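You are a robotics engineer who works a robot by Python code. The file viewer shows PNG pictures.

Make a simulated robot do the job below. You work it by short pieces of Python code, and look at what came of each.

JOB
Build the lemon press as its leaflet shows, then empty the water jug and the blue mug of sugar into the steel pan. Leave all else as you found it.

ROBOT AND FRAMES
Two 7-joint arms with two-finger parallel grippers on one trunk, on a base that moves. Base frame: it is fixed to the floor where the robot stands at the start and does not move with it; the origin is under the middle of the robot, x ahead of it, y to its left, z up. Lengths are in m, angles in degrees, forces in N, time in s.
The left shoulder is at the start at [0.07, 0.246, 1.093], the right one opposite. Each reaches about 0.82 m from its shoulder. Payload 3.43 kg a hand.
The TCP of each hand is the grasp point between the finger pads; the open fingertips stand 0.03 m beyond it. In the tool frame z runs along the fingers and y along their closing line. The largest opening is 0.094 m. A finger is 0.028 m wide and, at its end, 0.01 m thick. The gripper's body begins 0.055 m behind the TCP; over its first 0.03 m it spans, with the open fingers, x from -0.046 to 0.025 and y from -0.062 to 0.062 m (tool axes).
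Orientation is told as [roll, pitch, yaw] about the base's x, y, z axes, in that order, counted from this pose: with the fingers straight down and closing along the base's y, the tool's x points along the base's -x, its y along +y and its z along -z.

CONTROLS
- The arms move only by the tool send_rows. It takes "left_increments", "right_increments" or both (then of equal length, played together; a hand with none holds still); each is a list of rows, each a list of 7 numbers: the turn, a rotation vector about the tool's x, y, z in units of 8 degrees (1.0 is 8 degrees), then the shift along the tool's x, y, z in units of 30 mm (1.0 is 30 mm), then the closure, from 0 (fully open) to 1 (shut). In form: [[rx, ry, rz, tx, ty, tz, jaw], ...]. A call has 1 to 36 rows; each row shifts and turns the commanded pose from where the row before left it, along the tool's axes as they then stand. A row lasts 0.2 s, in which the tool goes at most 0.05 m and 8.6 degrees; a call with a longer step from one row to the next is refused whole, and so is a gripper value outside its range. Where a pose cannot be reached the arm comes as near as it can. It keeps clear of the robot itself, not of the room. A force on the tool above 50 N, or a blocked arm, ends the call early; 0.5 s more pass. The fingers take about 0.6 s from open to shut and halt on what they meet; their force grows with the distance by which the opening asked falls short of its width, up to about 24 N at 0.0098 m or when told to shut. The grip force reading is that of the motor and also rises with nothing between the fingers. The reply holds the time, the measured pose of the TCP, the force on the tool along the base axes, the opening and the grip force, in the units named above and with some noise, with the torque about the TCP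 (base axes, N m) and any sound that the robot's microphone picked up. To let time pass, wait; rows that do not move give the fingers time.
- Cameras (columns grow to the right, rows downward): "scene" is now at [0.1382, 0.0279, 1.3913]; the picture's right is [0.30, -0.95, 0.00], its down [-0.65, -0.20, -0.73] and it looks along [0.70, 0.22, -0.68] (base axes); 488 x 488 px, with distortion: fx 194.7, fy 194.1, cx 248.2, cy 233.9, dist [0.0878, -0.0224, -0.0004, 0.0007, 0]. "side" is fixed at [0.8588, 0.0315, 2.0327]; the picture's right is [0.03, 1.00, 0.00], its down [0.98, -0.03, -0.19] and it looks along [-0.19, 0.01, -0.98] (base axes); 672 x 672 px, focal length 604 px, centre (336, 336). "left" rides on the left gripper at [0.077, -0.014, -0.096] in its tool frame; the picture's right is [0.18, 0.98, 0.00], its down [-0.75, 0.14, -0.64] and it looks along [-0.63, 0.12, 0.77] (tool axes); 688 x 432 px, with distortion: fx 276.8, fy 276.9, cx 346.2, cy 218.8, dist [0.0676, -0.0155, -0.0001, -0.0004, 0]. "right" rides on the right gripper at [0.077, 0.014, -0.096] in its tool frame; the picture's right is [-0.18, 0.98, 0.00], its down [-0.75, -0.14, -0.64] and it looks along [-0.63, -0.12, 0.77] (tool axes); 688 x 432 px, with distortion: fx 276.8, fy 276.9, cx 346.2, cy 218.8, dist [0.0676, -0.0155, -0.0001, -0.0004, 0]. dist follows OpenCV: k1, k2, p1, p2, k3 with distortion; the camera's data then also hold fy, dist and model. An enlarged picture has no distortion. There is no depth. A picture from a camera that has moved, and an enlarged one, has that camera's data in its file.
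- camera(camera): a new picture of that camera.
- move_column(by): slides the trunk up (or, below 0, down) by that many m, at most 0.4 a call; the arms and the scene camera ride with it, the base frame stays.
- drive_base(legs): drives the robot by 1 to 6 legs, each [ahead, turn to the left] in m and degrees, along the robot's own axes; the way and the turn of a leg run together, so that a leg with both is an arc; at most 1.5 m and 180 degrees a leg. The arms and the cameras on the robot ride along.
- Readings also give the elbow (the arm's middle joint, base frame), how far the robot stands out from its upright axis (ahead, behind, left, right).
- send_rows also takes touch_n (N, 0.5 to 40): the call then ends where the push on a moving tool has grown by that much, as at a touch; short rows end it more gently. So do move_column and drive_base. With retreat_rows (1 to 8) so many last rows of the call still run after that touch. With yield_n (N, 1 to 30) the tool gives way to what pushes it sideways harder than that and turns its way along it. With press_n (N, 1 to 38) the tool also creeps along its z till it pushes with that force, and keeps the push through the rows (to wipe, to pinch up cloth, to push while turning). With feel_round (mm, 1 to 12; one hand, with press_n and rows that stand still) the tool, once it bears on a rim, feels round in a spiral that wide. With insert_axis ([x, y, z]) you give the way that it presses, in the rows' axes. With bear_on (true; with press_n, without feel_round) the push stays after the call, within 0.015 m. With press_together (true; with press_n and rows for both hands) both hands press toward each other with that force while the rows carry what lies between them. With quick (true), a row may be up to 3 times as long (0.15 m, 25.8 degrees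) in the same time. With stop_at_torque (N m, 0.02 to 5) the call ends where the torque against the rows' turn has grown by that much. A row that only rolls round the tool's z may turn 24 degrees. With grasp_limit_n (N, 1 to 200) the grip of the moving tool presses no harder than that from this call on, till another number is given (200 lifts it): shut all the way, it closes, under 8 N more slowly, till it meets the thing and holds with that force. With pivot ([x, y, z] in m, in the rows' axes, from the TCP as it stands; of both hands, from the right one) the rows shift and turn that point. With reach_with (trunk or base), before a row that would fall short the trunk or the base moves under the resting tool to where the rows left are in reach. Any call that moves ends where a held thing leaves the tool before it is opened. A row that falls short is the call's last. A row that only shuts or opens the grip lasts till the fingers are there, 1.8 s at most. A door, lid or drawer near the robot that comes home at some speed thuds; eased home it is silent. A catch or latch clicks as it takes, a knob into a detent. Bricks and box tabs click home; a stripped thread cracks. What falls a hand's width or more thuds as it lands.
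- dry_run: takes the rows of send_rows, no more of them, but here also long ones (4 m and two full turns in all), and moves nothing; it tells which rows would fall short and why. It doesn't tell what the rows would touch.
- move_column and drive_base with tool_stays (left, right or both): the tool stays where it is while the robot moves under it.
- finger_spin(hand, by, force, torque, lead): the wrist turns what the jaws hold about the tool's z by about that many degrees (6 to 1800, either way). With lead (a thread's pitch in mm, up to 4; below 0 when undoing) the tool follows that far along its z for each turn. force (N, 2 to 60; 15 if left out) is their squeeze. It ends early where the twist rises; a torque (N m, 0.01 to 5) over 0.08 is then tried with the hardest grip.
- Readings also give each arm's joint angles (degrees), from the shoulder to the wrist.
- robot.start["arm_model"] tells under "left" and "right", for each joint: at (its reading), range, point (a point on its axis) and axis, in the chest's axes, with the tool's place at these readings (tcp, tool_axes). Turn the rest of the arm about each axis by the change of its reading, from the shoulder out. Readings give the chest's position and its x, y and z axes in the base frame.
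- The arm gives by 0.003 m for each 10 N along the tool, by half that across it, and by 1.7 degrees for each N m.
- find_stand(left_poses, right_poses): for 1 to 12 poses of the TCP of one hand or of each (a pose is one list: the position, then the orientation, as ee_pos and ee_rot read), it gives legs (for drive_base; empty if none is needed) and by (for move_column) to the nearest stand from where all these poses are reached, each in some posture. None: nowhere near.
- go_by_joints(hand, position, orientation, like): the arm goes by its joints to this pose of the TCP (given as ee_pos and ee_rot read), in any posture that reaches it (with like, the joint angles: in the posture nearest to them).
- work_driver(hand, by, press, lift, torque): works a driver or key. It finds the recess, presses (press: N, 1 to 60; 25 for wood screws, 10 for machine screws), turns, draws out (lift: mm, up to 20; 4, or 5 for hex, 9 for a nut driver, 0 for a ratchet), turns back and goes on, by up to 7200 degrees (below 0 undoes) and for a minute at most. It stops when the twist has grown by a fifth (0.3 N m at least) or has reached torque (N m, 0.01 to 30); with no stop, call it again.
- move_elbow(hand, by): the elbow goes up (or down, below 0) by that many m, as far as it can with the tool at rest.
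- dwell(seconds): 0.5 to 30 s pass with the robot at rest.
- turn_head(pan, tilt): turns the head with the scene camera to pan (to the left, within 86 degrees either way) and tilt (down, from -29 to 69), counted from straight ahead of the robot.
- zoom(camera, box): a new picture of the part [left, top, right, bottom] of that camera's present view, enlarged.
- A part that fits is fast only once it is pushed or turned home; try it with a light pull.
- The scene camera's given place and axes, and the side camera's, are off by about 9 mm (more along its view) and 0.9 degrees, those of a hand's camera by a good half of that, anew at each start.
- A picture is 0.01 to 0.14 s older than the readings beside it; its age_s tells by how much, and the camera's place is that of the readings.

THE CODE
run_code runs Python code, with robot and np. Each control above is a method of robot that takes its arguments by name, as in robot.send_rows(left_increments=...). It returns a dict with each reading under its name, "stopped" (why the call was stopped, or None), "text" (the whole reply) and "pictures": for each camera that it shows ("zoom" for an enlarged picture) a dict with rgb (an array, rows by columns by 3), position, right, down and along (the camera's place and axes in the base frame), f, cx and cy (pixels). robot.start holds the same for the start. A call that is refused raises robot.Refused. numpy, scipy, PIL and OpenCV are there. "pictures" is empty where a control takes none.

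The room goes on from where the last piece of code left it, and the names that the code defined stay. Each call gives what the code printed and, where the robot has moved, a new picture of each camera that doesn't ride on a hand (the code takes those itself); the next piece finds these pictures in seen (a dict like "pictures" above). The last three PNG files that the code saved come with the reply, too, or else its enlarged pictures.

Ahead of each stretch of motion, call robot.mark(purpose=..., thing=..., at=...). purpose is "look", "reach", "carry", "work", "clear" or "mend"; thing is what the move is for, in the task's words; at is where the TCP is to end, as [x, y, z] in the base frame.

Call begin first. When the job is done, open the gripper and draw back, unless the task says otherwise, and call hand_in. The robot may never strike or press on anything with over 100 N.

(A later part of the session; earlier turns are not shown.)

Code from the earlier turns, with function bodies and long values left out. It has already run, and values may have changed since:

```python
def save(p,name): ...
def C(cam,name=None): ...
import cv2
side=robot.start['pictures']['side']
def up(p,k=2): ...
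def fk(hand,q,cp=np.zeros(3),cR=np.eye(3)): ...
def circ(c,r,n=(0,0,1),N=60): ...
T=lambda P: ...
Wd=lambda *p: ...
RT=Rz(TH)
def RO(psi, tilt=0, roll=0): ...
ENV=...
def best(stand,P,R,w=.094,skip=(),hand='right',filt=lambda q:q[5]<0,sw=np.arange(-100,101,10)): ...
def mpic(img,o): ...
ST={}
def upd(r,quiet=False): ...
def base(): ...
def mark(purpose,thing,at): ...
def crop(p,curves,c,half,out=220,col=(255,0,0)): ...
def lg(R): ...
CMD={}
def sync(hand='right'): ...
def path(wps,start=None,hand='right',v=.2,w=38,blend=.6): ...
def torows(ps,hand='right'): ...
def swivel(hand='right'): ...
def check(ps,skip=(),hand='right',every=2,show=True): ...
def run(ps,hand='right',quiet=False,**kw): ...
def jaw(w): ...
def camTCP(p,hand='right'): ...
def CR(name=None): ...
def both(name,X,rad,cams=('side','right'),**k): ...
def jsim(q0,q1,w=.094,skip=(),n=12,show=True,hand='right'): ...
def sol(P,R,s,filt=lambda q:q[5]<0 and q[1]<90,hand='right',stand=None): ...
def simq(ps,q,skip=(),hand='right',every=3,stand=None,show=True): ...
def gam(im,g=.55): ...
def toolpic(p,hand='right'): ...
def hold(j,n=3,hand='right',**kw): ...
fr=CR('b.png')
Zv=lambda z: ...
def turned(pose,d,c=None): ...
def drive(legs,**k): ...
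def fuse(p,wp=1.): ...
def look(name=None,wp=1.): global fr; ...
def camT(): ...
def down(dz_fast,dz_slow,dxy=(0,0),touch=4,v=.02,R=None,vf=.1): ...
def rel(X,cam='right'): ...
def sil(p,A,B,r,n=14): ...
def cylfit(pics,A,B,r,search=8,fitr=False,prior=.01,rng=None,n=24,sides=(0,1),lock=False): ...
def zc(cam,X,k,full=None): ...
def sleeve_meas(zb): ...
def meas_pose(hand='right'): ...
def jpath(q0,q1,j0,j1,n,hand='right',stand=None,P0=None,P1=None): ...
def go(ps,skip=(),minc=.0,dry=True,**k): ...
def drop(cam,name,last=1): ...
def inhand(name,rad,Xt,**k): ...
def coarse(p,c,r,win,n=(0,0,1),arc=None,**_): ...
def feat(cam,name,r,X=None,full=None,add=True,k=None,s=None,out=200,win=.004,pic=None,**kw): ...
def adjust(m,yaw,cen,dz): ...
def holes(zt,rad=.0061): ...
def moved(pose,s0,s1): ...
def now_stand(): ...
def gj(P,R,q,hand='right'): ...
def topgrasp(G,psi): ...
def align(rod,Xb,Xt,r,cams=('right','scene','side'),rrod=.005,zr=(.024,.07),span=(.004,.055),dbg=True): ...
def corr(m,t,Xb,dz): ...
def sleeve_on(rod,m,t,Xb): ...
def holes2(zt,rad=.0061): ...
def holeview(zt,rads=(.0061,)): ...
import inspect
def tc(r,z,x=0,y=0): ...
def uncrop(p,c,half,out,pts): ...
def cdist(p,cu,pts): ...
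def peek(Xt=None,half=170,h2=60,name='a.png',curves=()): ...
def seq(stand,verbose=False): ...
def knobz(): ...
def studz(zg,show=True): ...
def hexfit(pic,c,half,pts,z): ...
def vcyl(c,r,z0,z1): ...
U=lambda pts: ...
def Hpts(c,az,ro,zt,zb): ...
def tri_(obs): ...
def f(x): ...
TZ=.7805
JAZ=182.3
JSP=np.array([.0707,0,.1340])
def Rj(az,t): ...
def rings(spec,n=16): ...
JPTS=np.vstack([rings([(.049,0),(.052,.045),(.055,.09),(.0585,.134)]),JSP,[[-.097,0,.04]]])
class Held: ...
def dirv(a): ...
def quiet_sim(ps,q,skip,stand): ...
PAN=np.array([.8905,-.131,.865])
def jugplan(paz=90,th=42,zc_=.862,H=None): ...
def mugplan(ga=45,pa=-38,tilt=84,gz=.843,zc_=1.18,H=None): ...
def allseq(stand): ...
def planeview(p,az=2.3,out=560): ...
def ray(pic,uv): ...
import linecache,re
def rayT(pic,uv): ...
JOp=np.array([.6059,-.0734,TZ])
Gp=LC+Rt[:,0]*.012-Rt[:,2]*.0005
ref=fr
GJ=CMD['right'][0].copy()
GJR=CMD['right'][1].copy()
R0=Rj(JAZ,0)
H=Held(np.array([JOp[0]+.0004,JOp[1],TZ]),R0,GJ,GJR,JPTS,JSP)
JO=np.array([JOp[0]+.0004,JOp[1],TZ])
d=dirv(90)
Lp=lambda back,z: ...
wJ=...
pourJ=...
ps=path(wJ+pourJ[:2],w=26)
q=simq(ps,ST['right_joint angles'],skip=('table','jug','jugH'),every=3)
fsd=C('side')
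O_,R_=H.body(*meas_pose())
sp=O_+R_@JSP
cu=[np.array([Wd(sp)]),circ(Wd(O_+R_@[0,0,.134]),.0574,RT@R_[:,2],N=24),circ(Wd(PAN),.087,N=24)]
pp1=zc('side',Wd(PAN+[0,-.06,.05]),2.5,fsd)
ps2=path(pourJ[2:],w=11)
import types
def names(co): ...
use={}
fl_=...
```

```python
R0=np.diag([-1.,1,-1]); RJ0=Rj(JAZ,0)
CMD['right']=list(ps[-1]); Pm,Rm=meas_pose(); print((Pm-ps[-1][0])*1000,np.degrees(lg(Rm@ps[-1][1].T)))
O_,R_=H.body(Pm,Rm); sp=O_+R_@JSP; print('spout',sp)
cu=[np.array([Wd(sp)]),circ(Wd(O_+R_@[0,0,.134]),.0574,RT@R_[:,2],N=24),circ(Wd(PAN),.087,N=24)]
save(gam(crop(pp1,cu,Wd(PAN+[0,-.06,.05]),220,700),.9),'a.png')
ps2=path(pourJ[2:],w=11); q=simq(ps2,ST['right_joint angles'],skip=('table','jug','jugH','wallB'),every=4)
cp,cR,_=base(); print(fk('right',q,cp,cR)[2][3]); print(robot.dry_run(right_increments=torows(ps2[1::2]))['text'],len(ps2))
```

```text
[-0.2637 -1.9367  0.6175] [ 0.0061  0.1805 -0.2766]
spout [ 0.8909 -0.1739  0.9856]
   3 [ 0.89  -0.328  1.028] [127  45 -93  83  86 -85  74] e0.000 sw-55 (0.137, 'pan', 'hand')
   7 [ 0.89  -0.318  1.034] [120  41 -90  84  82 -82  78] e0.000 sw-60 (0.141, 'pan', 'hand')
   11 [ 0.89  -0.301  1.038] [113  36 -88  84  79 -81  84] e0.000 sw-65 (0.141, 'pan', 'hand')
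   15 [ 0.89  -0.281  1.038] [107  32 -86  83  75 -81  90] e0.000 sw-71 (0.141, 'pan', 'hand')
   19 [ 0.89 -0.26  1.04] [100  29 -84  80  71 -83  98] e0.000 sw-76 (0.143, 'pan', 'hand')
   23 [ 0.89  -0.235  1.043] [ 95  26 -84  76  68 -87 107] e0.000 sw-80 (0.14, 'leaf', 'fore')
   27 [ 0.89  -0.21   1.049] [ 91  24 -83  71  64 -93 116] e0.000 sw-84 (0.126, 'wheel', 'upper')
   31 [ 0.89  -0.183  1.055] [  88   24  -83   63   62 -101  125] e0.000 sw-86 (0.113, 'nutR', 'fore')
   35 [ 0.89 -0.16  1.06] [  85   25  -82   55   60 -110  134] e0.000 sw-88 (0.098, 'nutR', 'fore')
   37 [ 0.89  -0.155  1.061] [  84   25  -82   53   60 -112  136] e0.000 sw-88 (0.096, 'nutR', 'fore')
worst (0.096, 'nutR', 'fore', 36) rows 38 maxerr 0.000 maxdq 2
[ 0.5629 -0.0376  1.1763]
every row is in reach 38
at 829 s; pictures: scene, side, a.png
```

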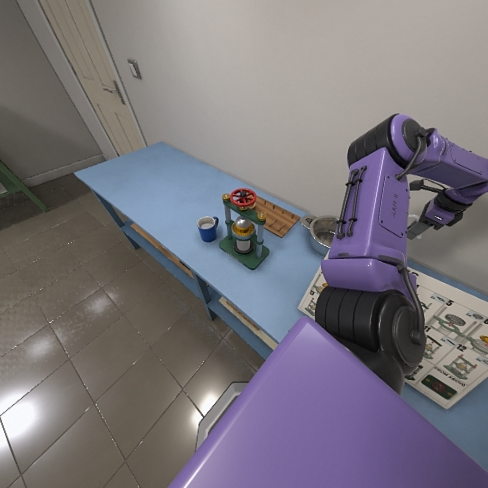

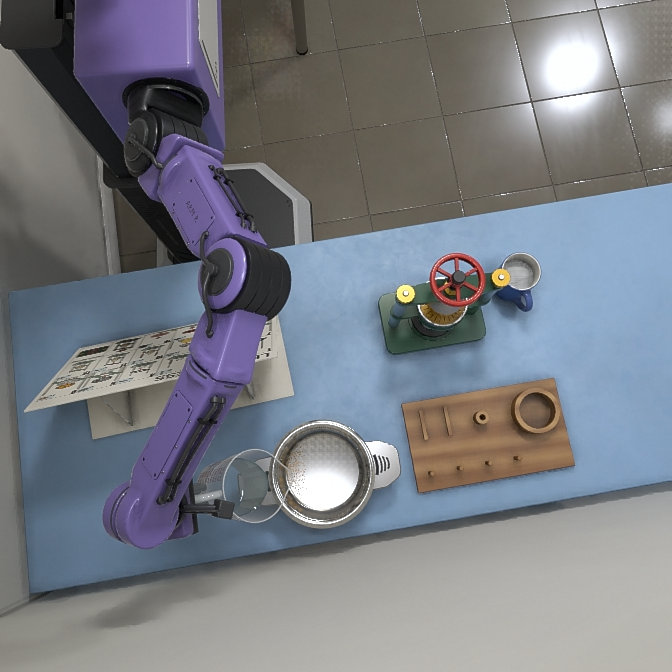

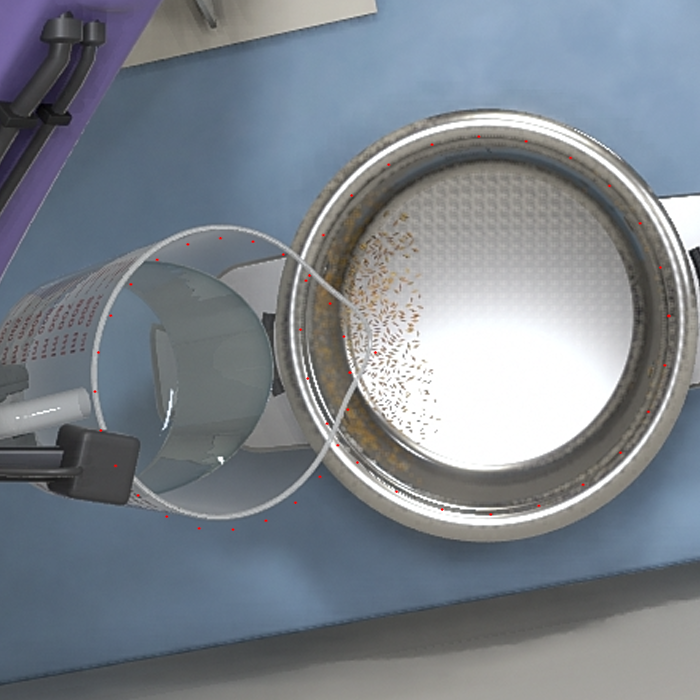

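```python
dJ=dirv(90); LJ=lambda back,z:np.r_[(PAN-dJ*back)[:2],z]
pourJ=[(*H.bylip(LJ(b,z),Rj(90,t)),None) for t,b,z in [(20,.043,1.012),(35,.041,.985),(48,.035,.96),(60,.03,.935),(72,.025,.91),(85,.02,.895),(100,.016,.892),(110,.015,.895)]]
mark('work','water jug',pourJ[-1][0])
ps=path(pourJ[2:5],w=7); print(len(ps),H.clear(ps,('table','jug','jugH')))
r=go(ps,skip=('table','jug','jugH'))
def panview(n='a.png'):
    look(); a=zc('side',Wd(PAN+[0,-.04,.03]),2.5,C('side')); b=zc('scene',Wd(PAN+[0,-.04,.06]),5,C('scene'))
    save(np.hstack([cv2.resize(fr['rgb'],(796,500)),gam(crop(a,[],Wd(PAN+[0,-.04,.03]),260,500),.9),gam(crop(b,[],Wd(PAN+[0,-.04,.06]),240,500),.9)]),n)
panview()
```

```text
30 (0.019, 'pan', 4)
worst (0.107, 'wallB', 'wrist', 0) rows 30 maxerr 0.000 maxdq 1
t 835.9 stop: None | P [ 0.8894 -0.264   1.039 ] zax [-0.008 -0.498 -0.867] psi 89.7 F [ 0.4  0.7 -2.3] w 0.0162 g 23.8 q [102  30 -84  80  72 -83  97] base [ 0.134 -0.311  1.205] 84.0
    {"right joints allow a turn about the tool's z of": [70.0, -310.0]}
    err mm [-0.9 -2.1  0.6] deg 0.39 swivel -74
cam-cmd [ 0.5 -3.  -0.6] [ 0.2   0.34 -0.21] meas-cmd [-0.9 -2.1  0.6] [ 0.11  0.33 -0.17]
at 837 s; pictures: scene, side, a.png
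```

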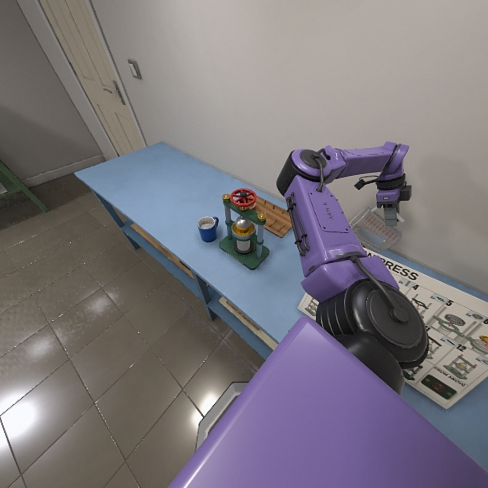

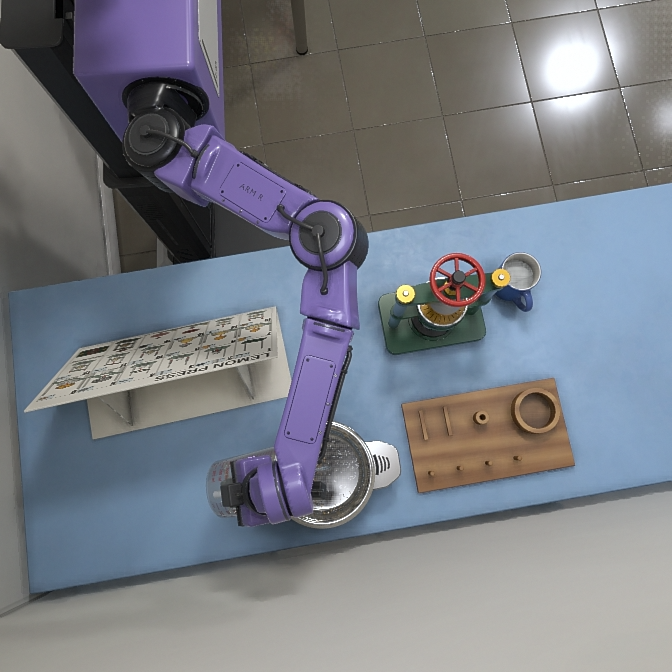

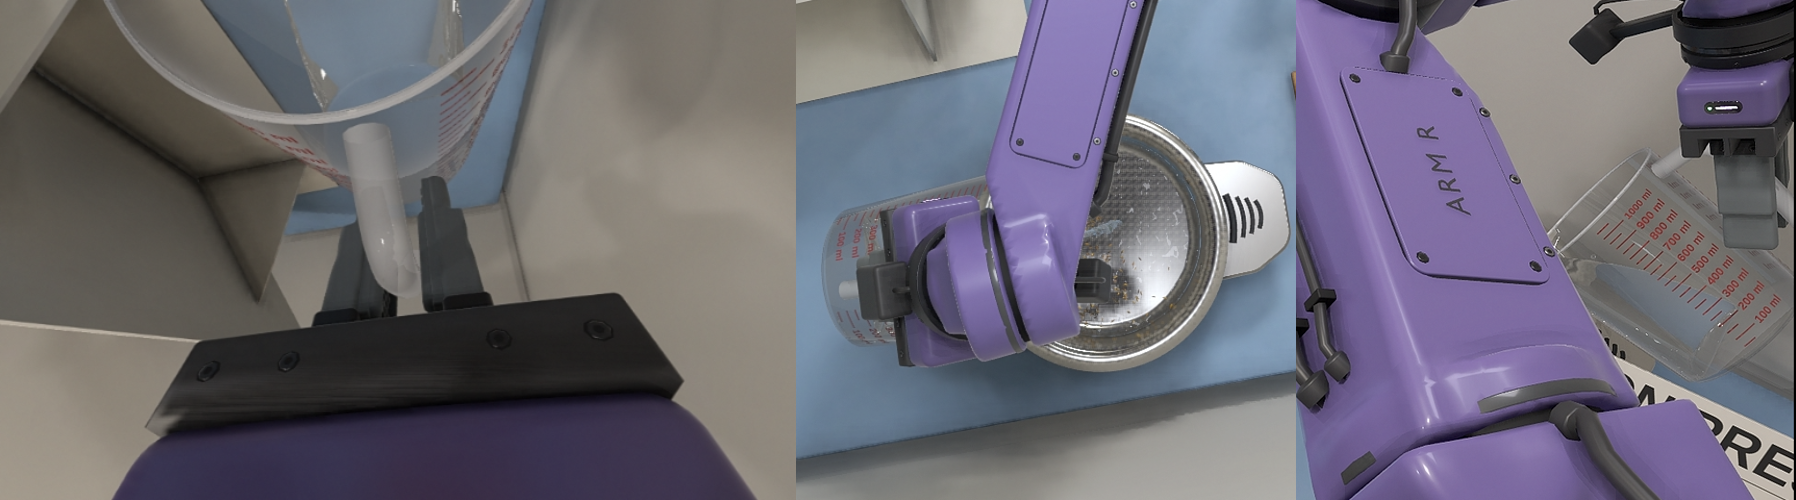

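```python
ps=path(pourJ[5:],w=9); print(len(ps),H.clear(ps,('table','jug','jugH')))
r=go(ps,skip=('table','jug','jugH'))
r=upd(robot.dwell(seconds=2),True); print(ST['right_mean force'],T(ST['right_elbow']))
panview()
```

```text
25 (0.022, 'pan', 12)
worst (0.096, 'nutR', 'fore', 23) rows 25 maxerr 0.000 maxdq 2
t 846.0 stop: None | P [ 0.891  -0.1498  1.0615] zax [-0.004 -0.926 -0.378] psi 89.7 F [ 0.1 -0.3 -1.4] w 0.0161 g 24.0 q [  85   27  -81   50   60 -114  138] base [ 0.134 -0.311  1.205] 84.0
    {"right joints allow a turn about the tool's z of": [30.0, -360.0]}
    err mm [0.7 0.7 0.1] deg 0.24 swivel -86
[-0.08, 0.12, -0.93] [ 0.5663 -0.042   1.1785]
cam-cmd [ 1.4 -0.3  1. ] [ 0.22  0.06 -0.15] meas-cmd [0.6 0.9 0.1] [ 0.31  0.06 -0.11]
at 848 s; pictures: scene, side, a.png
```

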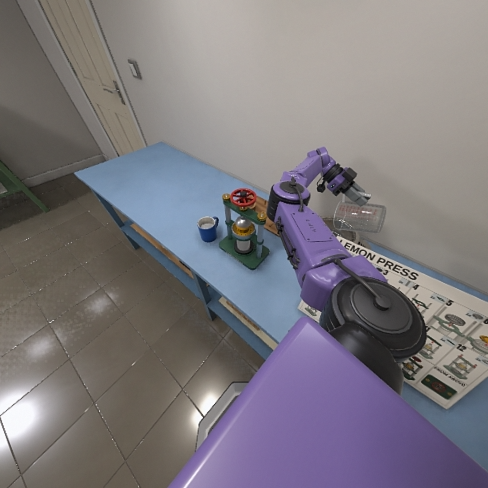

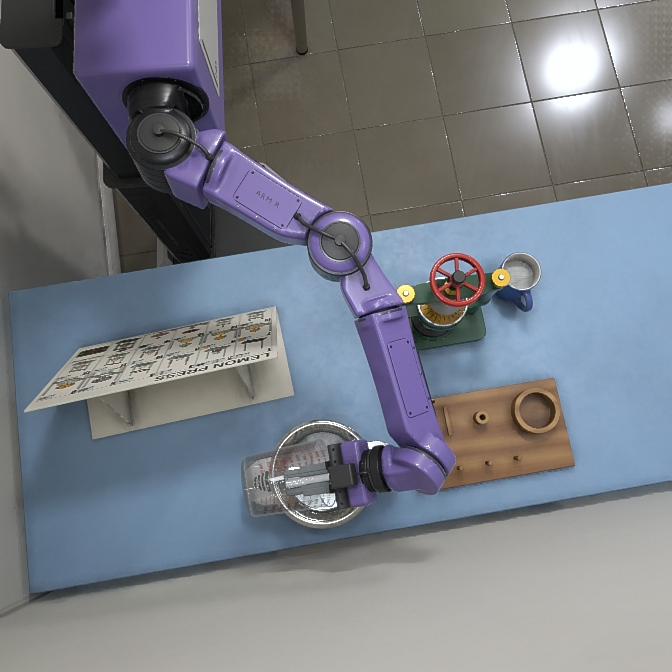

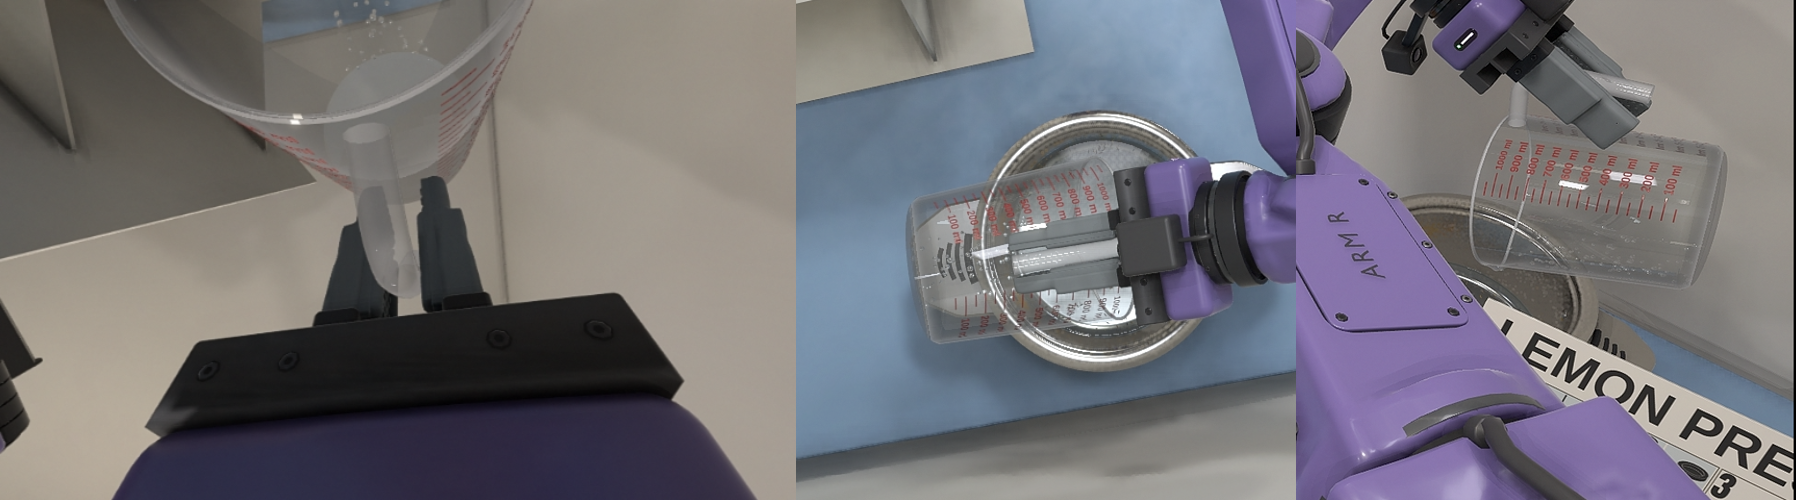

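```python
wb=[(*H.bylip(LJ(.02,.915),Rj(90,80)),None),(*H.bylip(LJ(.025,.975),Rj(98,48)),None),(*H.tool(np.array([.815,-.135,.915]),Rj(120,18)),None),(*H.tool(np.array([.735,-.062,.905]),Rj(152,0)),None),(*H.tool(JO+[.03,.008,.11],RJ0),None,.15),(*H.tool(JO+Zv(.04),RJ0),None,.12),(*H.tool(JO+Zv(.008),RJ0),None,.06)]
ps=path(wb,w=36,v=.16); print(len(ps),H.clear(ps,('table','jug','jugH')))
q=simq(ps,ST['right_joint angles'],skip=('table','jug','jugH'),every=3)
print(robot.dry_run(right_increments=torows(ps[:36]))['text'])
```

```text
33 (0.025, 'pan', 0)
   2 [ 0.891 -0.181  1.06 ] [  90   24  -83   63   60 -101  125] e0.000 sw-84 (0.107, 'wallB', 'wrist')
   5 [ 0.893 -0.239  1.056] [101  27 -84  77  66 -86 104] e0.000 sw-75 (0.106, 'wallB', 'wrist')
   8 [ 0.904 -0.283  1.052] [116  36 -88  80  74 -81  83] e0.000 sw-62 (0.095, 'wallB', 'hand')
   11 [ 0.892 -0.27   1.038] [130  40 -88  82  80 -85  70] e0.000 sw-49 (0.1, 'wallB', 'wrist')
   14 [ 0.855 -0.204  1.017] [137  40 -82  86  83 -89  60] e0.000 sw-37 (0.112, 'wallB', 'wrist')
   17 [ 0.829 -0.151  0.997] [139  45 -72  80  80 -98  56] e0.000 sw-28 (0.097, 'pan', 'hand')
   20 [ 0.805 -0.106  0.979] [ 136   50  -59   71   75 -107   55] e0.000 sw-19 (0.081, 'pan', 'hand')
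   23 [ 0.75  -0.075  0.968] [ 130   43  -51   76   68 -107   44] e0.000 sw-19 (0.087, 'leaf', 'hand')
   26 [ 0.706 -0.066  0.93 ] [124  38 -45  82  64 -99  33] e0.000 sw-21 (0.08, 'pan', 'hand')
   29 [ 0.691 -0.07   0.879] [117  39 -39  82  64 -92  28] e0.000 sw-22 (0.04, 'pan', 'hand')
   32 [ 0.69  -0.07   0.861] [113  41 -37  80  64 -91  27] e0.000 sw-22 (0.029, 'pan', 'hand')
worst (0.029, 'pan', 'hand', 32) rows 33 maxerr 0.000 maxdq 7
every row is in reach
at 848 s; pictures: scene, side
```

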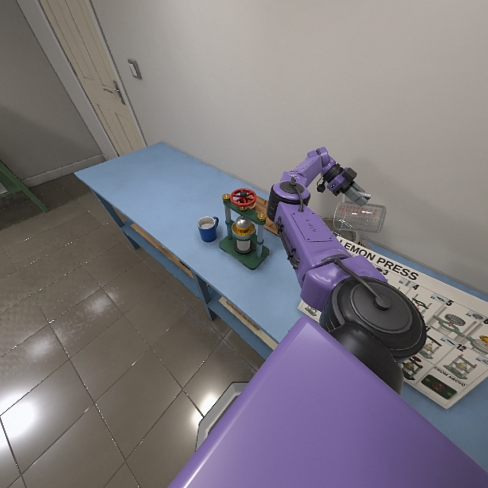

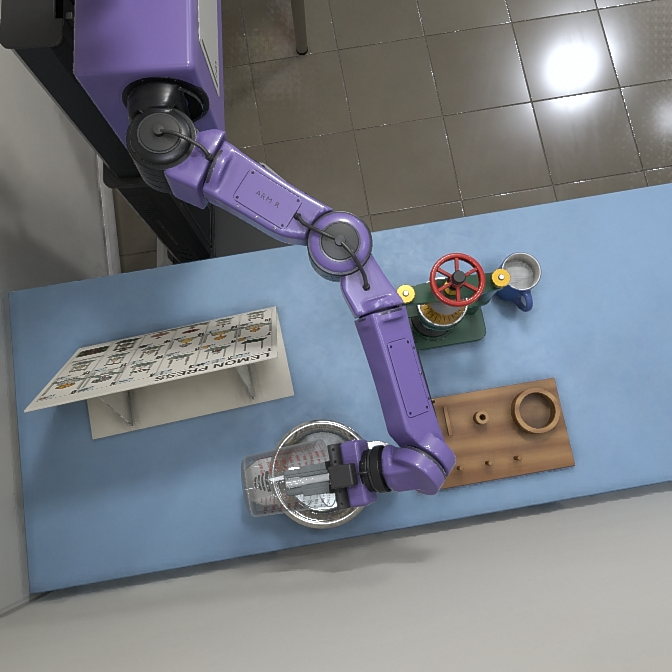

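```python
mark('carry','water jug',GJ)
r=go(ps,skip=('table','jug','jugH'))
r=down(0,.013,touch=2.5,v=.012)
look(); now_=C('side'); a=side['rgb'][270:390,270:390]; b=now_['rgb'][270:390,270:390]
pa_=zc('side',Wd(PAN),3.5,now_)
save(np.hstack([up(a,4),up(b,4),gam(crop(pa_,[],Wd(PAN),300,480),.9)]),'a.png')
save(np.hstack([ref['rgb'][:300,80:520],fr['rgb'][:300,80:520]]),'b.png')
```

```text
worst (0.029, 'pan', 'hand', 32) rows 33 maxerr 0.000 maxdq 7
t 855.2 stop: None | P [ 0.6884 -0.0718  0.8605] zax [-0.666 -0.031 -0.745] psi 182.1 F [-0.1 -0.3 -0.5] w 0.016 g 23.5 q [112  39 -38  80  67 -92  26] base [ 0.133 -0.31   1.203] 84.0
    {"right joints allow a turn about the tool's z of": [140.0, -230.0]}
    err mm [-2.  -1.6 -0.9] deg 0.35 swivel -25
t 856.7 stop: stopped in row 5 (right hand): the force on the tool changed by as much as was asked; the commanded pose now lies on the row's line, as far along as the tool got | P [ 0.6885 -0.0715  0.8571] zax [-0.668 -0.033 -0.743] psi 182.2 F [-0.1  0.9  0.7] w 0.016 g 24.0 q [111  40 -37  79  67 -92  26] base [ 0.133 -0.31   1.203] 84.0
    {"right joints allow a turn about the tool's z of": [140.0, -230.0], 'stopped in row 5 (right hand)': "the force on the tool changed by as much as was asked; the commanded pose now lies on the row's line, as far along as the tool got"}
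    err mm [-1.9 -1.3  8.7] deg 0.35 swivel -25
    resynced
cam-cmd [ 1.  -0.2 -1.5] [-0.02  0.03  0.07] meas-cmd [0. 0. 0.] [0. 0. 0.]
at 857 s; pictures: scene, side, a.png, b.png
```

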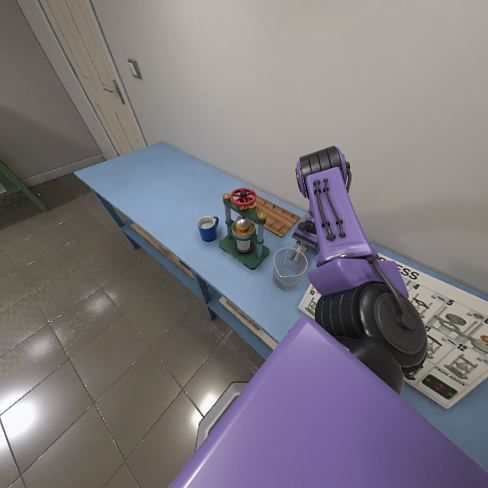

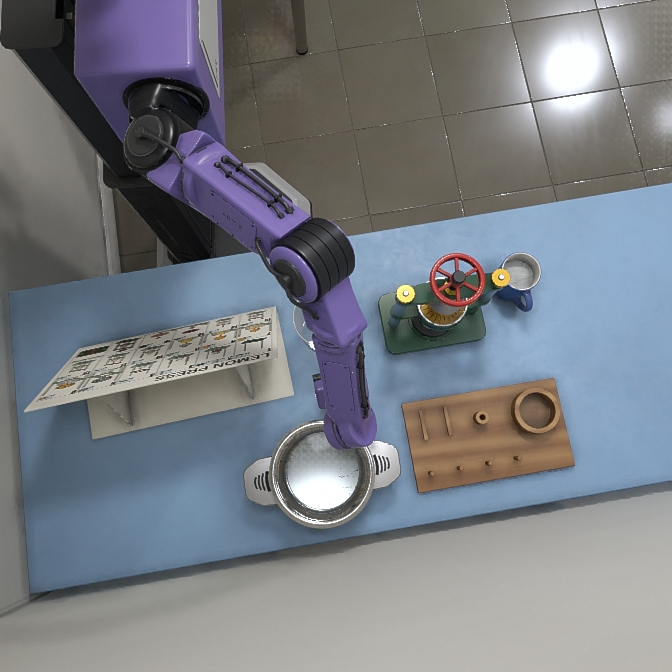

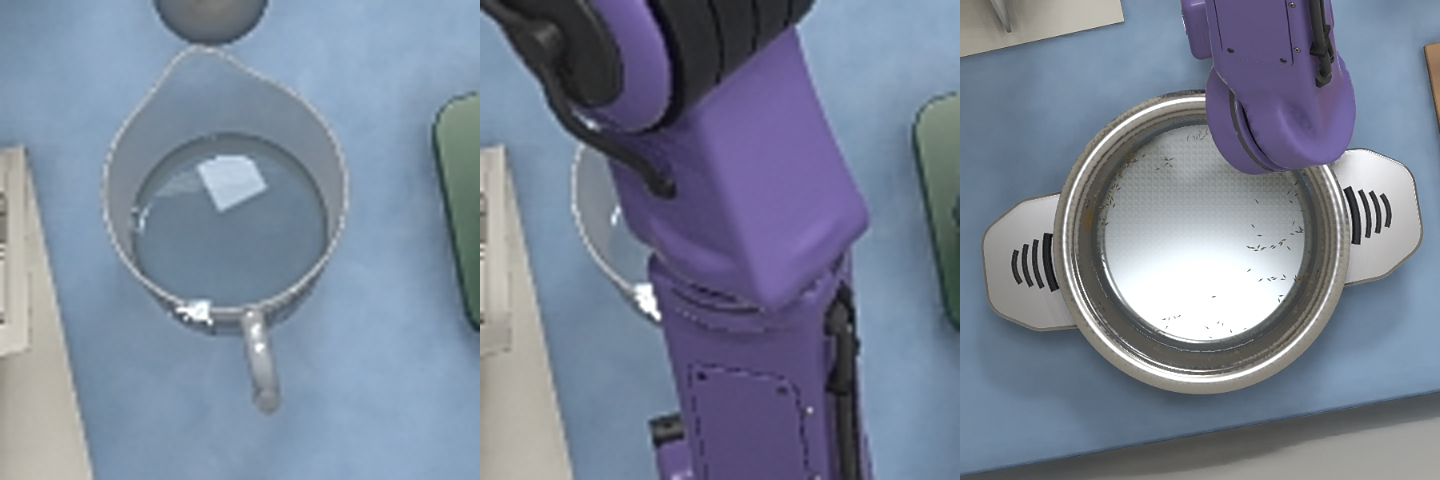

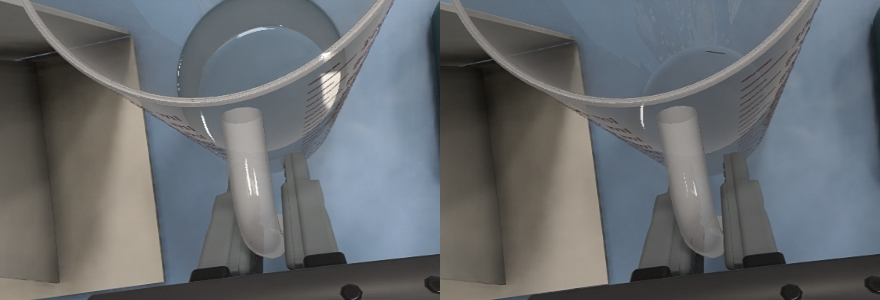

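```python
s0=now_stand(); Pc,Rc,_=CMD['right']
HM,GM,RM,wM,pourM=mugplan(); AM_=GM-RM[:,2]*.085+Zv(.02)
for stand in [s0,(s0[0]+.008,-.23,84,s0[3])]:
    print(stand)
    for c_s,s_,qs in best(stand,AM_,RM,.094,('mug',),filt=lambda q:q[1]<90,sw=[-15,0,15,30,45,60]):
        ps=path([(GM,None,None)],start=(AM_,RM,0.)); q,t0=quiet_sim(ps,qs,('mug',),stand)
        ps=path(wM+pourM,start=(GM,RM,.18)); q2_,t1=quiet_sim(ps,q,('mug',),stand)
        print('  ',s_,qs.astype(int),'|',t1[6:],q2_.round().astype(int))
print(HM.clear(ps,('mug','table')))
```

```text
(np.float64(0.13301330797791167), np.float64(-0.31006488014732214), 83.95, np.float64(1.2031))
   -15 [  96  -17  -10   83 -100  -79   19] | (0.022, 'table', 'hand', 0) rows 47 maxerr 0.000 maxdq 9 [ 121   37  -30   92  -73  -77 -141]
   -15 [ 96 -17 -10  83  35  79 153] | (0.022, 'table', 'hand', 0) rows 47 maxerr 0.000 maxdq 9 [111  24 -38  92  85  60   1]
   0 [  97   -7    1   83 -106  -89   16] | (0.022, 'table', 'hand', 0) rows 47 maxerr 0.000 maxdq 9 [ 126   44  -27   92  -77  -85 -139]
   0 [ 97  -7   1  83  21  89 144] | (0.022, 'table', 'hand', 0) rows 47 maxerr 0.000 maxdq 9 [116  30 -34  92  75  68  -1]
   15 [  96    4   11   83 -113  -97   12] | (0.022, 'table', 'hand', 0) rows 47 maxerr 0.000 maxdq 9 [ 132   53  -23   92  -82  -96 -137]
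   15 [ 96   4  11  83   8  97 133] | (0.022, 'table', 'hand', 0) rows 47 maxerr 0.000 maxdq 8 [122  38 -30  92  62  78  -4]
   30 [  93   14   23   83 -121 -104    7] | (0.018, 'leaf', 'fore', 34) rows 47 maxerr 0.000 maxdq 9 [ 144   68  -20   92  -89 -113 -135]
   30 [ 93  14  23  83  -6 104 123] | (0.02, 'leaf', 'fore', 32) rows 47 maxerr 0.000 maxdq 8 [130  50 -24  92  44  93 -13]
   45 [  87   23   35   83 -131 -108    1] | (0.003, 'leaf', 'fore', 34) rows 47 maxerr 0.000 maxdq 14 [ 167   81  -30   92  -96 -127 -136]
   45 [ 87  23  35  83 -20 108 112] | (0.012, 'leaf', 'fore', 33) rows 47 maxerr 0.000 maxdq 9 [135  56 -22  92  35 100 -18]
   60 [  79   31   49   83 -141 -110   -7] | (0.003, 'leaf', 'fore', 34) rows 47 maxerr 0.000 maxdq 32 [ 167   81  -30   92  -96 -127 -136]
   60 [ 79  31  49  83 -32 110 101] | (0.012, 'leaf', 'fore', 33) rows 47 maxerr 0.000 maxdq 33 [135  57 -22  92  34 101 -18]
(np.float64(0.14101330797791167), -0.23, 84, np.float64(1.2031))
   -15 [100 -20  -7 101 -97 -90  34] | (0.022, 'table', 'hand', 0) rows 47 maxerr 0.000 maxdq 9 [ 119   32  -42  103  -81  -62 -132]
   -15 [100 -20  -7 101  30  90 160] | (0.022, 'table', 'hand', 0) rows 47 maxerr 0.000 maxdq 9 [108  22 -46 103  81  47  19]
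   0 [ 100   -8    1  101 -101 -101   32] | (0.022, 'table', 'hand', 0) rows 47 maxerr 0.000 maxdq 9 [ 126   39  -40  103  -85  -72 -131]
   0 [100  -8   1 101  16 101 149] | (0.022, 'table', 'hand', 0) rows 47 maxerr 0.000 maxdq 9 [116  30 -43 103  69  59  16]
   15 [  99    4   10  101 -107 -111   28] | (0.022, 'table', 'hand', 0) rows 47 maxerr 0.000 maxdq 9 [ 136   48  -39  103  -89  -83 -130]
   15 [ 99   4  10 101   1 111 136] | (0.022, 'table', 'hand', 0) rows 47 maxerr 0.000 maxdq 8 [128  41 -40 103  53  74   8]
   30 [  96   16   19  101 -113 -120   24] | (0.022, 'table', 'hand', 0) rows 47 maxerr 0.000 maxdq 9 [ 150   58  -42  103  -93  -96 -131]
   30 [ 96  16  19 101 -15 120 122] | (0.022, 'table', 'hand', 0) rows 47 maxerr 0.000 maxdq 8 [133  45 -39 103  47  80   4]
   45 [  91   27   30  101 -122 -125   17] | (0.022, 'table', 'hand', 0) rows 47 maxerr 0.000 maxdq 10 [ 155   60  -43  103  -94 -100 -131]
   45 [ 91  27  30 101 -30 125 109] | (-0.047, 'leaf', 'fore', 38) rows 47 maxerr 0.000 maxdq 20 [106 115  47 103 -43 136 -69]
   60 [  82   37   43  101 -133 -128    7] | (-0.035, 'leaf', 'fore', 35) rows 47 maxerr 0.000 maxdq 8 [  85  109   60  103 -112 -132 -141]
   60 [ 82  37  43 101 -44 128  96] | (-0.047, 'leaf', 'fore', 38) rows 47 maxerr 0.000 maxdq 16 [ 99 113  51 103 -38 135 -65]
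(0.028, 'pan', 34)
at 857 s; pictures: none, as the robot has not moved
```

```python
Rt=CMD['right'][1]
for top,th in [((.715,-.06,1.06),25),((.70,-.06,1.12),15),((.66,-.06,1.10),0)]:
    psR=path([(Pc-Rt[:,2]*.06,None,None,.08),(Pc-Rt[:,2]*.065+Zv(.06),None,None),(top,RO(175,th),0.)],start=(Pc,Rt,jaw(.04)))
    q1,t=quiet_sim(psR,ST['right_joint angles'],('jug','jugH'),s0); print(t,q1.round())
    for up_,bk in [(.10,.10),(.2,.1)]:
        B_=GM-RM[:,2]*bk+Zv(up_); q2=sol(B_,RM,10); print('  ',B_.round(3),q2.round(),jsim(q1,q2,n=20,show=False))
jsim(q1,q2,n=10)
```

```text
worst (0.026, 'pan', 'hand', 0) rows 11 maxerr 0.000 maxdq 7 [140.  16. -63.  98.  67. -96.  35.]
   [0.504 0.255 0.953] [ 113.    0.    9.   99. -108.  -95.   13.] (-0.054, 'wheel', 'wrist')
   [0.504 0.255 1.053] [ 130.    2.   11.  110. -107.  -90.    4.] (-0.026, 'wheel', 'hand')
worst (0.026, 'pan', 'hand', 0) rows 13 maxerr 0.000 maxdq 8 [145.   2. -67. 105.  65. -93.  35.]
   [0.504 0.255 0.953] [ 113.    0.    9.   99. -108.  -95.   13.] (-0.046, 'wheel', 'wrist')
   [0.504 0.255 1.053] [ 130.    2.   11.  110. -107.  -90.    4.] (-0.026, 'spindle', 'hand')
worst (0.026, 'pan', 'hand', 0) rows 14 maxerr 0.000 maxdq 9 [143. -16. -65. 122.  66. -74.  26.]
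   [0.504 0.255 0.953] [ 113.    0.    9.   99. -108.  -95.   13.] (-0.024, 'slR', 'hand')
   [0.504 0.255 1.053] [ 130.    2.   11.  110. -107.  -90.    4.] (-0.021, 'spindle', 'hand')
  0.00 [ 0.66  -0.061  1.1  ] [ 0. -0. -1.] (0.055, 'leaf', 'hand')
  0.10 [ 0.639 -0.089  1.076] [-0.06 -0.31 -0.95] (0.034, 'leaf', 'hand')
  0.20 [ 0.633 -0.112  1.067] [-0.02 -0.58 -0.81] (0.024, 'leaf', 'hand')
  0.30 [ 0.641 -0.12   1.068] [ 0.13 -0.76 -0.64] (0.026, 'leaf', 'hand')
  0.40 [ 0.657 -0.108  1.071] [ 0.35 -0.82 -0.46] (0.04, 'wheel', 'wrist')
  0.50 [ 0.673 -0.074  1.072] [ 0.6  -0.74 -0.31] (0.017, 'wheel', 'wrist')
  0.60 [ 0.681 -0.02   1.067] [ 0.81 -0.54 -0.22] (-0.003, 'nutR', 'hand')
  0.70 [0.67  0.048 1.058] [ 0.95 -0.25 -0.17] (-0.014, 'wheel', 'hand')
  0.80 [0.637 0.123 1.049] [ 0.98  0.08 -0.16] (-0.015, 'nutR', 'hand')
  0.90 [0.581 0.195 1.045] [ 0.9   0.42 -0.14] (-0.011, 'spindle', 'hand')
  1.00 [0.504 0.255 1.053] [ 0.7  0.7 -0.1] (0.039, 'nutL', 'hand')
at 857 s; pictures: none, as the robot has not moved
```

```python
cp,cR,_=base()
psR=path([(Pc-Rt[:,2]*.06,None,None,.08),(Pc-Rt[:,2]*.065+Zv(.06),None,None),((.715,-.06,1.06),RO(178,28),0.)],start=(Pc,Rt,jaw(.04)))
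q1,_=quiet_sim(psR,ST['right_joint angles'],('jug','jugH'),s0)
B_=GM-RM[:,2]*.10+Zv(.16); q2=sol(B_,RM,10); AM_=GM-RM[:,2]*.085+Zv(.012)
Ra=lambda a:fk('right',q1*(1-a)+q2*a,cp,cR)[1]
cands={}
for name,W in {'high':[(.2,(.76,-.03,1.25)),(.45,(.62,.03,1.23)),(.7,(.48,.08,1.20)),(.88,(.40,.11,1.12))],
               'mid':[(.15,(.74,-.05,1.24)),(.35,(.58,-.01,1.21)),(.6,(.46,.06,1.19)),(.85,(.39,.11,1.13))],
               'late':[(.1,(.74,-.04,1.25)),(.3,(.58,.04,1.25)),(.55,(.46,.12,1.21)),(.85,(.38,.14,1.13))]}.items():
    w_=[(Pc-Rt[:,2]*.06,None,None,.08),(Pc-Rt[:,2]*.065+Zv(.07),None,jaw(.05))]+[(np.array(x)+Ra(a)[:,2]*.19,Ra(a),jaw(.07)) for a,x in W]+[(B_,RM,jaw(.08)),(AM_,RM,jaw(.08),.12)]
    ps=path(w_,start=(Pc,Rt,jaw(.04)),w=41); print(name); q=simq(ps,ST['right_joint angles'],skip=('jug','jugH'),every=3); cands[name]=ps
    print(robot.dry_run(right_increments=torows(ps[1::2]))['text'])
```

```text
high
   2 [ 0.705 -0.071  0.874] [113  40 -39  77  67 -96  29] e0.000 sw-24 (0.028, 'pan', 'hand')
   5 [ 0.729 -0.07   0.931] [ 121   40  -46   76   67 -104   35] e0.000 sw-23 (0.07, 'pan', 'hand')
   8 [ 0.72  -0.096  1.023] [ 131   26  -56   86   60 -110   32] e0.000 sw-28 (0.034, 'leaf', 'hand')
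   11 [ 0.701 -0.135  1.098] [ 134    8  -62   98   44 -107   18] e0.000 sw-37 (0.043, 'leaf', 'hand')
   14 [ 0.693 -0.141  1.13 ] [ 132   -4  -60  104   29 -100    5] e0.000 sw-42 (0.049, 'leaf', 'hand')
   17 [ 0.687 -0.136  1.15 ] [133 -15 -56 112  12 -89  -6] e0.000 sw-45 (0.066, 'leaf', 'hand')
   20 [ 0.679 -0.099  1.163] [139 -22 -44 118  -7 -82  -8] e0.000 sw-41 (0.088, 'leaf', 'hand')
   23 [ 0.667 -0.034  1.17 ] [146 -22 -29 120 -26 -80  -5] e0.000 sw-33 (0.082, 'wheel', 'hand')
   26 [0.647 0.037 1.164] [149 -22 -18 121 -46 -75  -5] e0.000 sw-28 (0.055, 'wheel', 'hand')
   29 [0.602 0.127 1.123] [144 -22  -9 118 -65 -72   0] e0.000 sw-23 (0.018, 'spindle', 'hand')
   32 [0.548 0.207 1.064] [134 -22  -5 112 -86 -70   8] e0.000 sw-20 (-0.005, 'wheel', 'hand')
   35 [0.508 0.255 0.992] [ 120  -22   -6  104 -100  -73   16] e0.000 sw-18 (0.038, 'bar', 'hand')
   38 [0.511 0.262 0.922] [ 106  -20   -9   93 -100  -77   19] e0.000 sw-17 (0.039, 'ring', 'hand')
   41 [0.515 0.266 0.868] [ 95 -18 -11  83 -99 -79  19] e0.000 sw-16 (0.028, 'mug', 'hand')
   42 [0.515 0.266 0.863] [ 94 -18 -11  82 -99 -79  18] e0.000 sw-16 (0.028, 'mug', 'hand')
worst (-0.014, 'wheel', 'hand', 31) rows 43 maxerr 0.000 maxdq 9
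every row is in reach
mid
   2 [ 0.705 -0.071  0.874] [113  40 -39  77  67 -96  29] e0.000 sw-24 (0.028, 'pan', 'hand')
   5 [ 0.728 -0.07   0.931] [ 121   40  -45   76   67 -104   35] e0.000 sw-23 (0.069, 'pan', 'hand')
   8 [ 0.701 -0.101  1.027] [ 133   22  -58   93   59 -106   29] e0.000 sw-29 (0.018, 'leaf', 'hand')
   11 [ 0.652 -0.143  1.092] [ 136   -1  -62  110   45 -100   16] e0.000 sw-38 (0.032, 'leaf', 'hand')
   14 [ 0.611 -0.162  1.106] [135 -17 -56 122  32 -93   5] e0.000 sw-44 (0.064, 'leaf', 'hand')
   17 [ 0.591 -0.152  1.119] [145 -22 -39 128  14 -90   9] e0.000 sw-37 (0.084, 'leaf', 'hand')
   20 [ 0.597 -0.104  1.136] [150 -22 -25 126  -2 -92  10] e0.000 sw-31 (0.098, 'wheel', 'wrist')
   23 [ 0.601 -0.049  1.148] [152 -22 -15 126 -19 -90   7] e0.000 sw-26 (0.096, 'nutR', 'hand')
   26 [0.591 0.035 1.134] [149 -22  -7 121 -36 -86   5] e0.000 sw-23 (0.048, 'wheel', 'hand')
   29 [0.577 0.124 1.115] [144 -21  -4 117 -59 -78   2] e0.000 sw-20 (0.013, 'wheel', 'hand')
   32 [0.539 0.203 1.062] [134 -22  -3 112 -83 -73   8] e0.000 sw-19 (-0.002, 'wheel', 'hand')
   35 [0.507 0.255 0.992] [ 120  -22   -6  103 -100  -73   16] e0.000 sw-18 (0.039, 'bar', 'hand')
   38 [0.511 0.262 0.922] [ 106  -20   -9   93 -100  -77   19] e0.000 sw-17 (0.039, 'ring', 'hand')
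   41 [0.515 0.266 0.868] [  95  -18  -11   83 -100  -79   19] e0.000 sw-16 (0.028, 'mug', 'hand')
   42 [0.515 0.266 0.863] [ 94 -18 -11  82 -99 -79  18] e0.000 sw-16 (0.028, 'mug', 'hand')
worst (-0.011, 'wheel', 'hand', 31) rows 43 maxerr 0.000 maxdq 9
every row is in reach
late
   2 [ 0.705 -0.071  0.874] [113  40 -39  77  67 -96  29] e0.000 sw-24 (0.028, 'pan', 'hand')
   5 [ 0.728 -0.07   0.931] [ 121   40  -46   76   67 -104   35] e0.000 sw-23 (0.07, 'pan', 'hand')
   8 [ 0.694 -0.084  1.032] [ 135   21  -57   94   62 -105   32] e0.000 sw-27 (0.033, 'leaf', 'hand')
   11 [ 0.635 -0.102  1.1  ] [ 140   -1  -59  108   52 -106   27] e0.000 sw-34 (0.051, 'leaf', 'hand')
   14 [ 0.585 -0.109  1.126] [ 140  -17  -52  116   43 -108   21] e0.000 sw-40 (0.098, 'leaf', 'hand')
   17 [ 0.565 -0.092  1.144] [ 146  -22  -38  117   30 -109   20] e0.000 sw-36 (0.112, 'wheel', 'wrist')
   20 [ 0.573 -0.052  1.154] [ 147  -22  -26  113   14 -108   16] e0.000 sw-32 (0.091, 'wheel', 'hand')
   23 [ 0.578 -0.006  1.158] [ 147  -22  -16  112   -4 -104   10] e0.000 sw-27 (0.078, 'wheel', 'hand')
   26 [0.574 0.063 1.142] [144 -22  -9 110 -23 -96   5] e0.000 sw-23 (0.052, 'spindle', 'hand')
   29 [0.568 0.135 1.123] [142 -21  -4 109 -47 -86   0] e0.000 sw-19 (0.017, 'wheel', 'hand')
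   32 [0.549 0.199 1.086] [136 -20  -3 109 -73 -75   2] e0.000 sw-17 (-0.01, 'wheel', 'hand')
   35 [0.512 0.248 1.016] [125 -22  -5 106 -97 -72  13] e0.000 sw-18 (0.034, 'bar', 'hand')
   38 [0.509 0.26  0.945] [ 111  -21   -8   97 -100  -76   18] e0.000 sw-18 (0.046, 'slL', 'hand')
   41 [0.514 0.265 0.88 ] [  98  -19  -11   85 -100  -78   19] e0.000 sw-17 (0.03, 'mug', 'hand')
   43 [0.515 0.266 0.863] [ 94 -18 -11  82 -99 -79  18] e0.000 sw-16 (0.028, 'mug', 'hand')
worst (-0.01, 'wheel', 'hand', 32) rows 44 maxerr 0.000 maxdq 9
every row is in reach
at 857 s; pictures: scene, side
```

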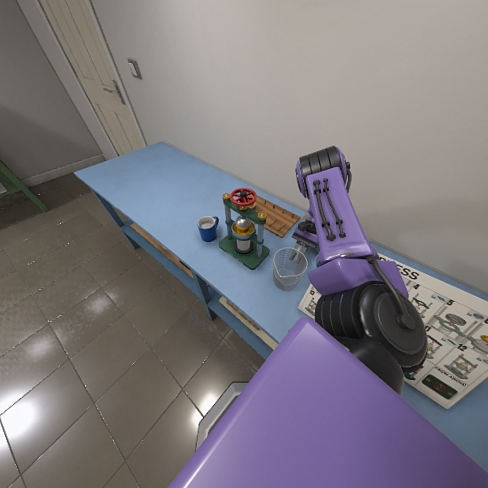

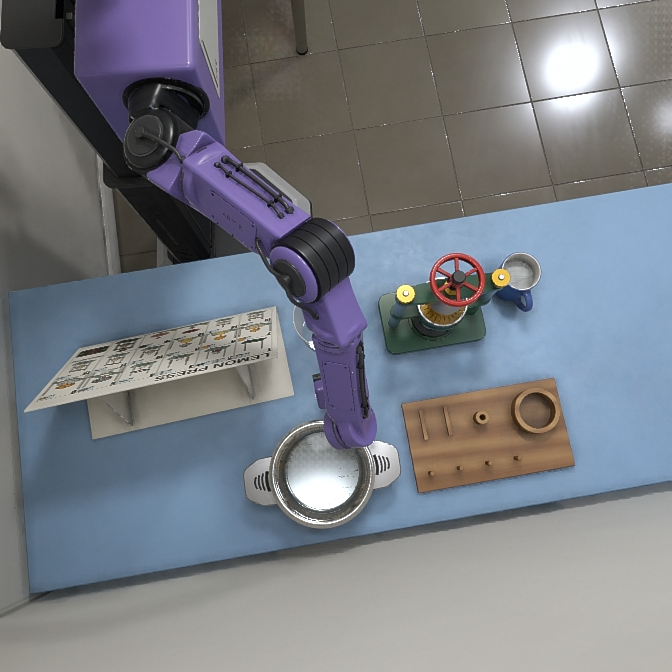

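```python
for name,W in {'a':[(.1,(.77,-.02,1.25)),(.3,(.62,.05,1.27)),(.55,(.49,.14,1.25)),(.8,(.385,.20,1.22)),(.97,(.355,.16,1.10))],
               'b':[(.12,(.78,.0,1.26)),(.38,(.62,.10,1.28)),(.62,(.47,.19,1.25)),(.85,(.365,.20,1.20)),(1.,(.355,.14,1.04))]}.items():
    w_=[(Pc-Rt[:,2]*.06,None,None,.08),(Pc-Rt[:,2]*.065+Zv(.07),None,jaw(.05))]+[(np.array(x)+Ra(a)[:,2]*.19,Ra(a),jaw(.07)) for a,x in W]+[(AM_,RM,jaw(.08),.15)]
    ps=path(w_,start=(Pc,Rt,jaw(.04)),w=41); print(name); q=simq(ps,ST['right_joint angles'],skip=('jug','jugH'),every=2); cands[name]=ps
    print(robot.dry_run(right_increments=torows(ps[1::2]))['text'])
```

```text
a
   1 [ 0.696 -0.071  0.865] [112  40 -38  79  67 -94  28] e0.000 sw-25 (0.026, 'pan', 'hand')
   3 [ 0.715 -0.07   0.887] [115  41 -40  76  67 -99  31] e0.000 sw-24 (0.036, 'pan', 'hand')
   5 [ 0.729 -0.07   0.934] [ 122   39  -46   76   67 -104   35] e0.000 sw-23 (0.072, 'pan', 'hand')
   7 [ 0.717 -0.073  1.008] [ 132   28  -54   85   64 -107   36] e0.000 sw-25 (0.056, 'leaf', 'hand')
   9 [ 0.688 -0.079  1.075] [ 137   13  -58   95   58 -108   33] e0.000 sw-30 (0.037, 'leaf', 'hand')
   11 [ 0.658 -0.087  1.113] [ 138    1  -58  101   51 -111   30] e0.000 sw-34 (0.058, 'leaf', 'hand')
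   13 [ 0.627 -0.095  1.137] [ 139   -9  -55  106   43 -112   24] e0.000 sw-37 (0.088, 'leaf', 'hand')
   15 [ 0.606 -0.093  1.158] [ 140  -18  -50  110   36 -112   18] e0.000 sw-40 (0.117, 'leaf', 'hand')
   17 [ 0.604 -0.069  1.173] [ 140  -22  -45  108   28 -112   12] e0.000 sw-41 (0.111, 'wheel', 'hand')
   19 [ 0.607 -0.039  1.186] [ 143  -22  -36  106   15 -110    9] e0.000 sw-37 (0.102, 'wheel', 'hand')
   21 [ 0.608 -0.007  1.198] [ 146  -22  -28  106    3 -108    5] e0.000 sw-33 (0.097, 'wheel', 'hand')
   23 [0.603 0.04  1.203] [ 147  -22  -21  104   -9 -104    0] e0.000 sw-29 (0.091, 'wheel', 'hand')
   25 [0.593 0.099 1.202] [145 -22 -14 100 -21 -99  -6] e0.000 sw-26 (0.09, 'wheel', 'hand')
   27 [0.582 0.159 1.201] [144 -20 -10  97 -36 -93 -12] e0.000 sw-22 (0.081, 'spindle', 'hand')
   29 [0.565 0.209 1.184] [143 -19  -6  97 -51 -83 -16] e0.000 sw-19 (0.07, 'spindle', 'hand')
   31 [0.537 0.243 1.138] [139 -21  -4 100 -68 -73 -12] e0.000 sw-18 (0.049, 'wheel', 'hand')
   33 [0.512 0.269 1.085] [133 -22  -3 102 -85 -68  -3] e0.000 sw-18 (0.054, 'nutL', 'hand')
   35 [0.506 0.275 1.028] [124 -22  -5 100 -93 -70   6] e0.000 sw-17 (0.046, 'bar', 'hand')
   37 [0.509 0.271 0.968] [114 -22  -8  95 -96 -73  12] e0.000 sw-18 (0.052, 'bar', 'hand')
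   39 [0.513 0.268 0.908] [103 -21 -11  88 -98 -76  17] e0.000 sw-18 (0.034, 'mug', 'hand')
   41 [0.515 0.266 0.869] [ 95 -19 -12  83 -99 -77  19] e0.000 sw-18 (0.028, 'mug', 'hand')
   42 [0.515 0.266 0.863] [ 94 -19 -13  82 -99 -78  19] e0.000 sw-18 (0.028, 'mug', 'hand')
worst (0.026, 'pan', 'hand', 0) rows 43 maxerr 0.000 maxdq 9
every row is in reach
b
   1 [ 0.696 -0.071  0.865] [112  40 -38  79  67 -94  28] e0.000 sw-25 (0.026, 'pan', 'hand')
   3 [ 0.715 -0.07   0.887] [115  41 -40  76  67 -99  31] e0.000 sw-24 (0.036, 'pan', 'hand')
   5 [ 0.729 -0.07   0.933] [ 122   39  -46   76   67 -105   35] e0.000 sw-23 (0.072, 'pan', 'hand')
   7 [ 0.722 -0.07   1.008] [ 131   29  -53   83   64 -109   37] e0.000 sw-24 (0.06, 'leaf', 'hand')
   9 [ 0.703 -0.071  1.08 ] [ 136   15  -57   89   58 -113   36] e0.000 sw-29 (0.049, 'leaf', 'hand')
   11 [ 0.686 -0.07   1.123] [ 137    6  -57   92   51 -117   33] e0.000 sw-33 (0.078, 'leaf', 'hand')
   13 [ 0.671 -0.069  1.147] [ 136   -1  -54   93   43 -118   27] e0.000 sw-36 (0.104, 'leaf', 'hand')
   15 [ 0.657 -0.067  1.171] [ 137   -9  -51   97   34 -117   19] e0.000 sw-38 (0.121, 'wheel', 'hand')
   17 [ 0.644 -0.053  1.19 ] [ 138  -15  -47  100   24 -114   11] e0.000 sw-39 (0.118, 'wheel', 'hand')
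   19 [ 0.637 -0.015  1.199] [ 138  -20  -41   98   15 -111    4] e0.000 sw-39 (0.102, 'wheel', 'hand')
   21 [0.63  0.029 1.207] [ 139  -22  -34   96    4 -108   -2] e0.000 sw-37 (0.09, 'spindle', 'hand')
   23 [0.622 0.074 1.212] [ 141  -22  -26   95   -9 -103   -7] e0.000 sw-33 (0.089, 'spindle', 'hand')
   25 [0.604 0.122 1.207] [142 -22 -18  95 -22 -97 -11] e0.000 sw-28 (0.091, 'wheel', 'hand')
   27 [0.581 0.172 1.196] [142 -22 -11  95 -36 -90 -15] e0.000 sw-24 (0.075, 'spindle', 'hand')
   29 [0.558 0.22  1.182] [142 -22  -7  95 -50 -80 -18] e0.000 sw-22 (0.073, 'spindle', 'hand')
   31 [0.532 0.25  1.135] [139 -22  -4  99 -68 -72 -13] e0.000 sw-19 (0.053, 'wheel', 'hand')
   33 [0.505 0.265 1.063] [131 -22  -3 102 -88 -70   1] e0.000 sw-17 (0.052, 'nutL', 'hand')
   35 [0.495 0.272 0.996] [120 -22  -5 100 -98 -72  11] e0.000 sw-17 (0.056, 'bar', 'hand')
   37 [0.503 0.269 0.937] [109 -21  -8  93 -99 -76  16] e0.000 sw-17 (0.052, 'ring', 'hand')
   39 [0.512 0.267 0.884] [ 98 -19 -10  85 -99 -78  18] e0.000 sw-16 (0.028, 'mug', 'hand')
   41 [0.515 0.266 0.863] [ 94 -18 -11  82 -99 -79  19] e0.000 sw-16 (0.028, 'mug', 'hand')
worst (0.026, 'pan', 'hand', 0) rows 42 maxerr 0.000 maxdq 10
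every row is in reach
at 857 s; pictures: scene, side
```

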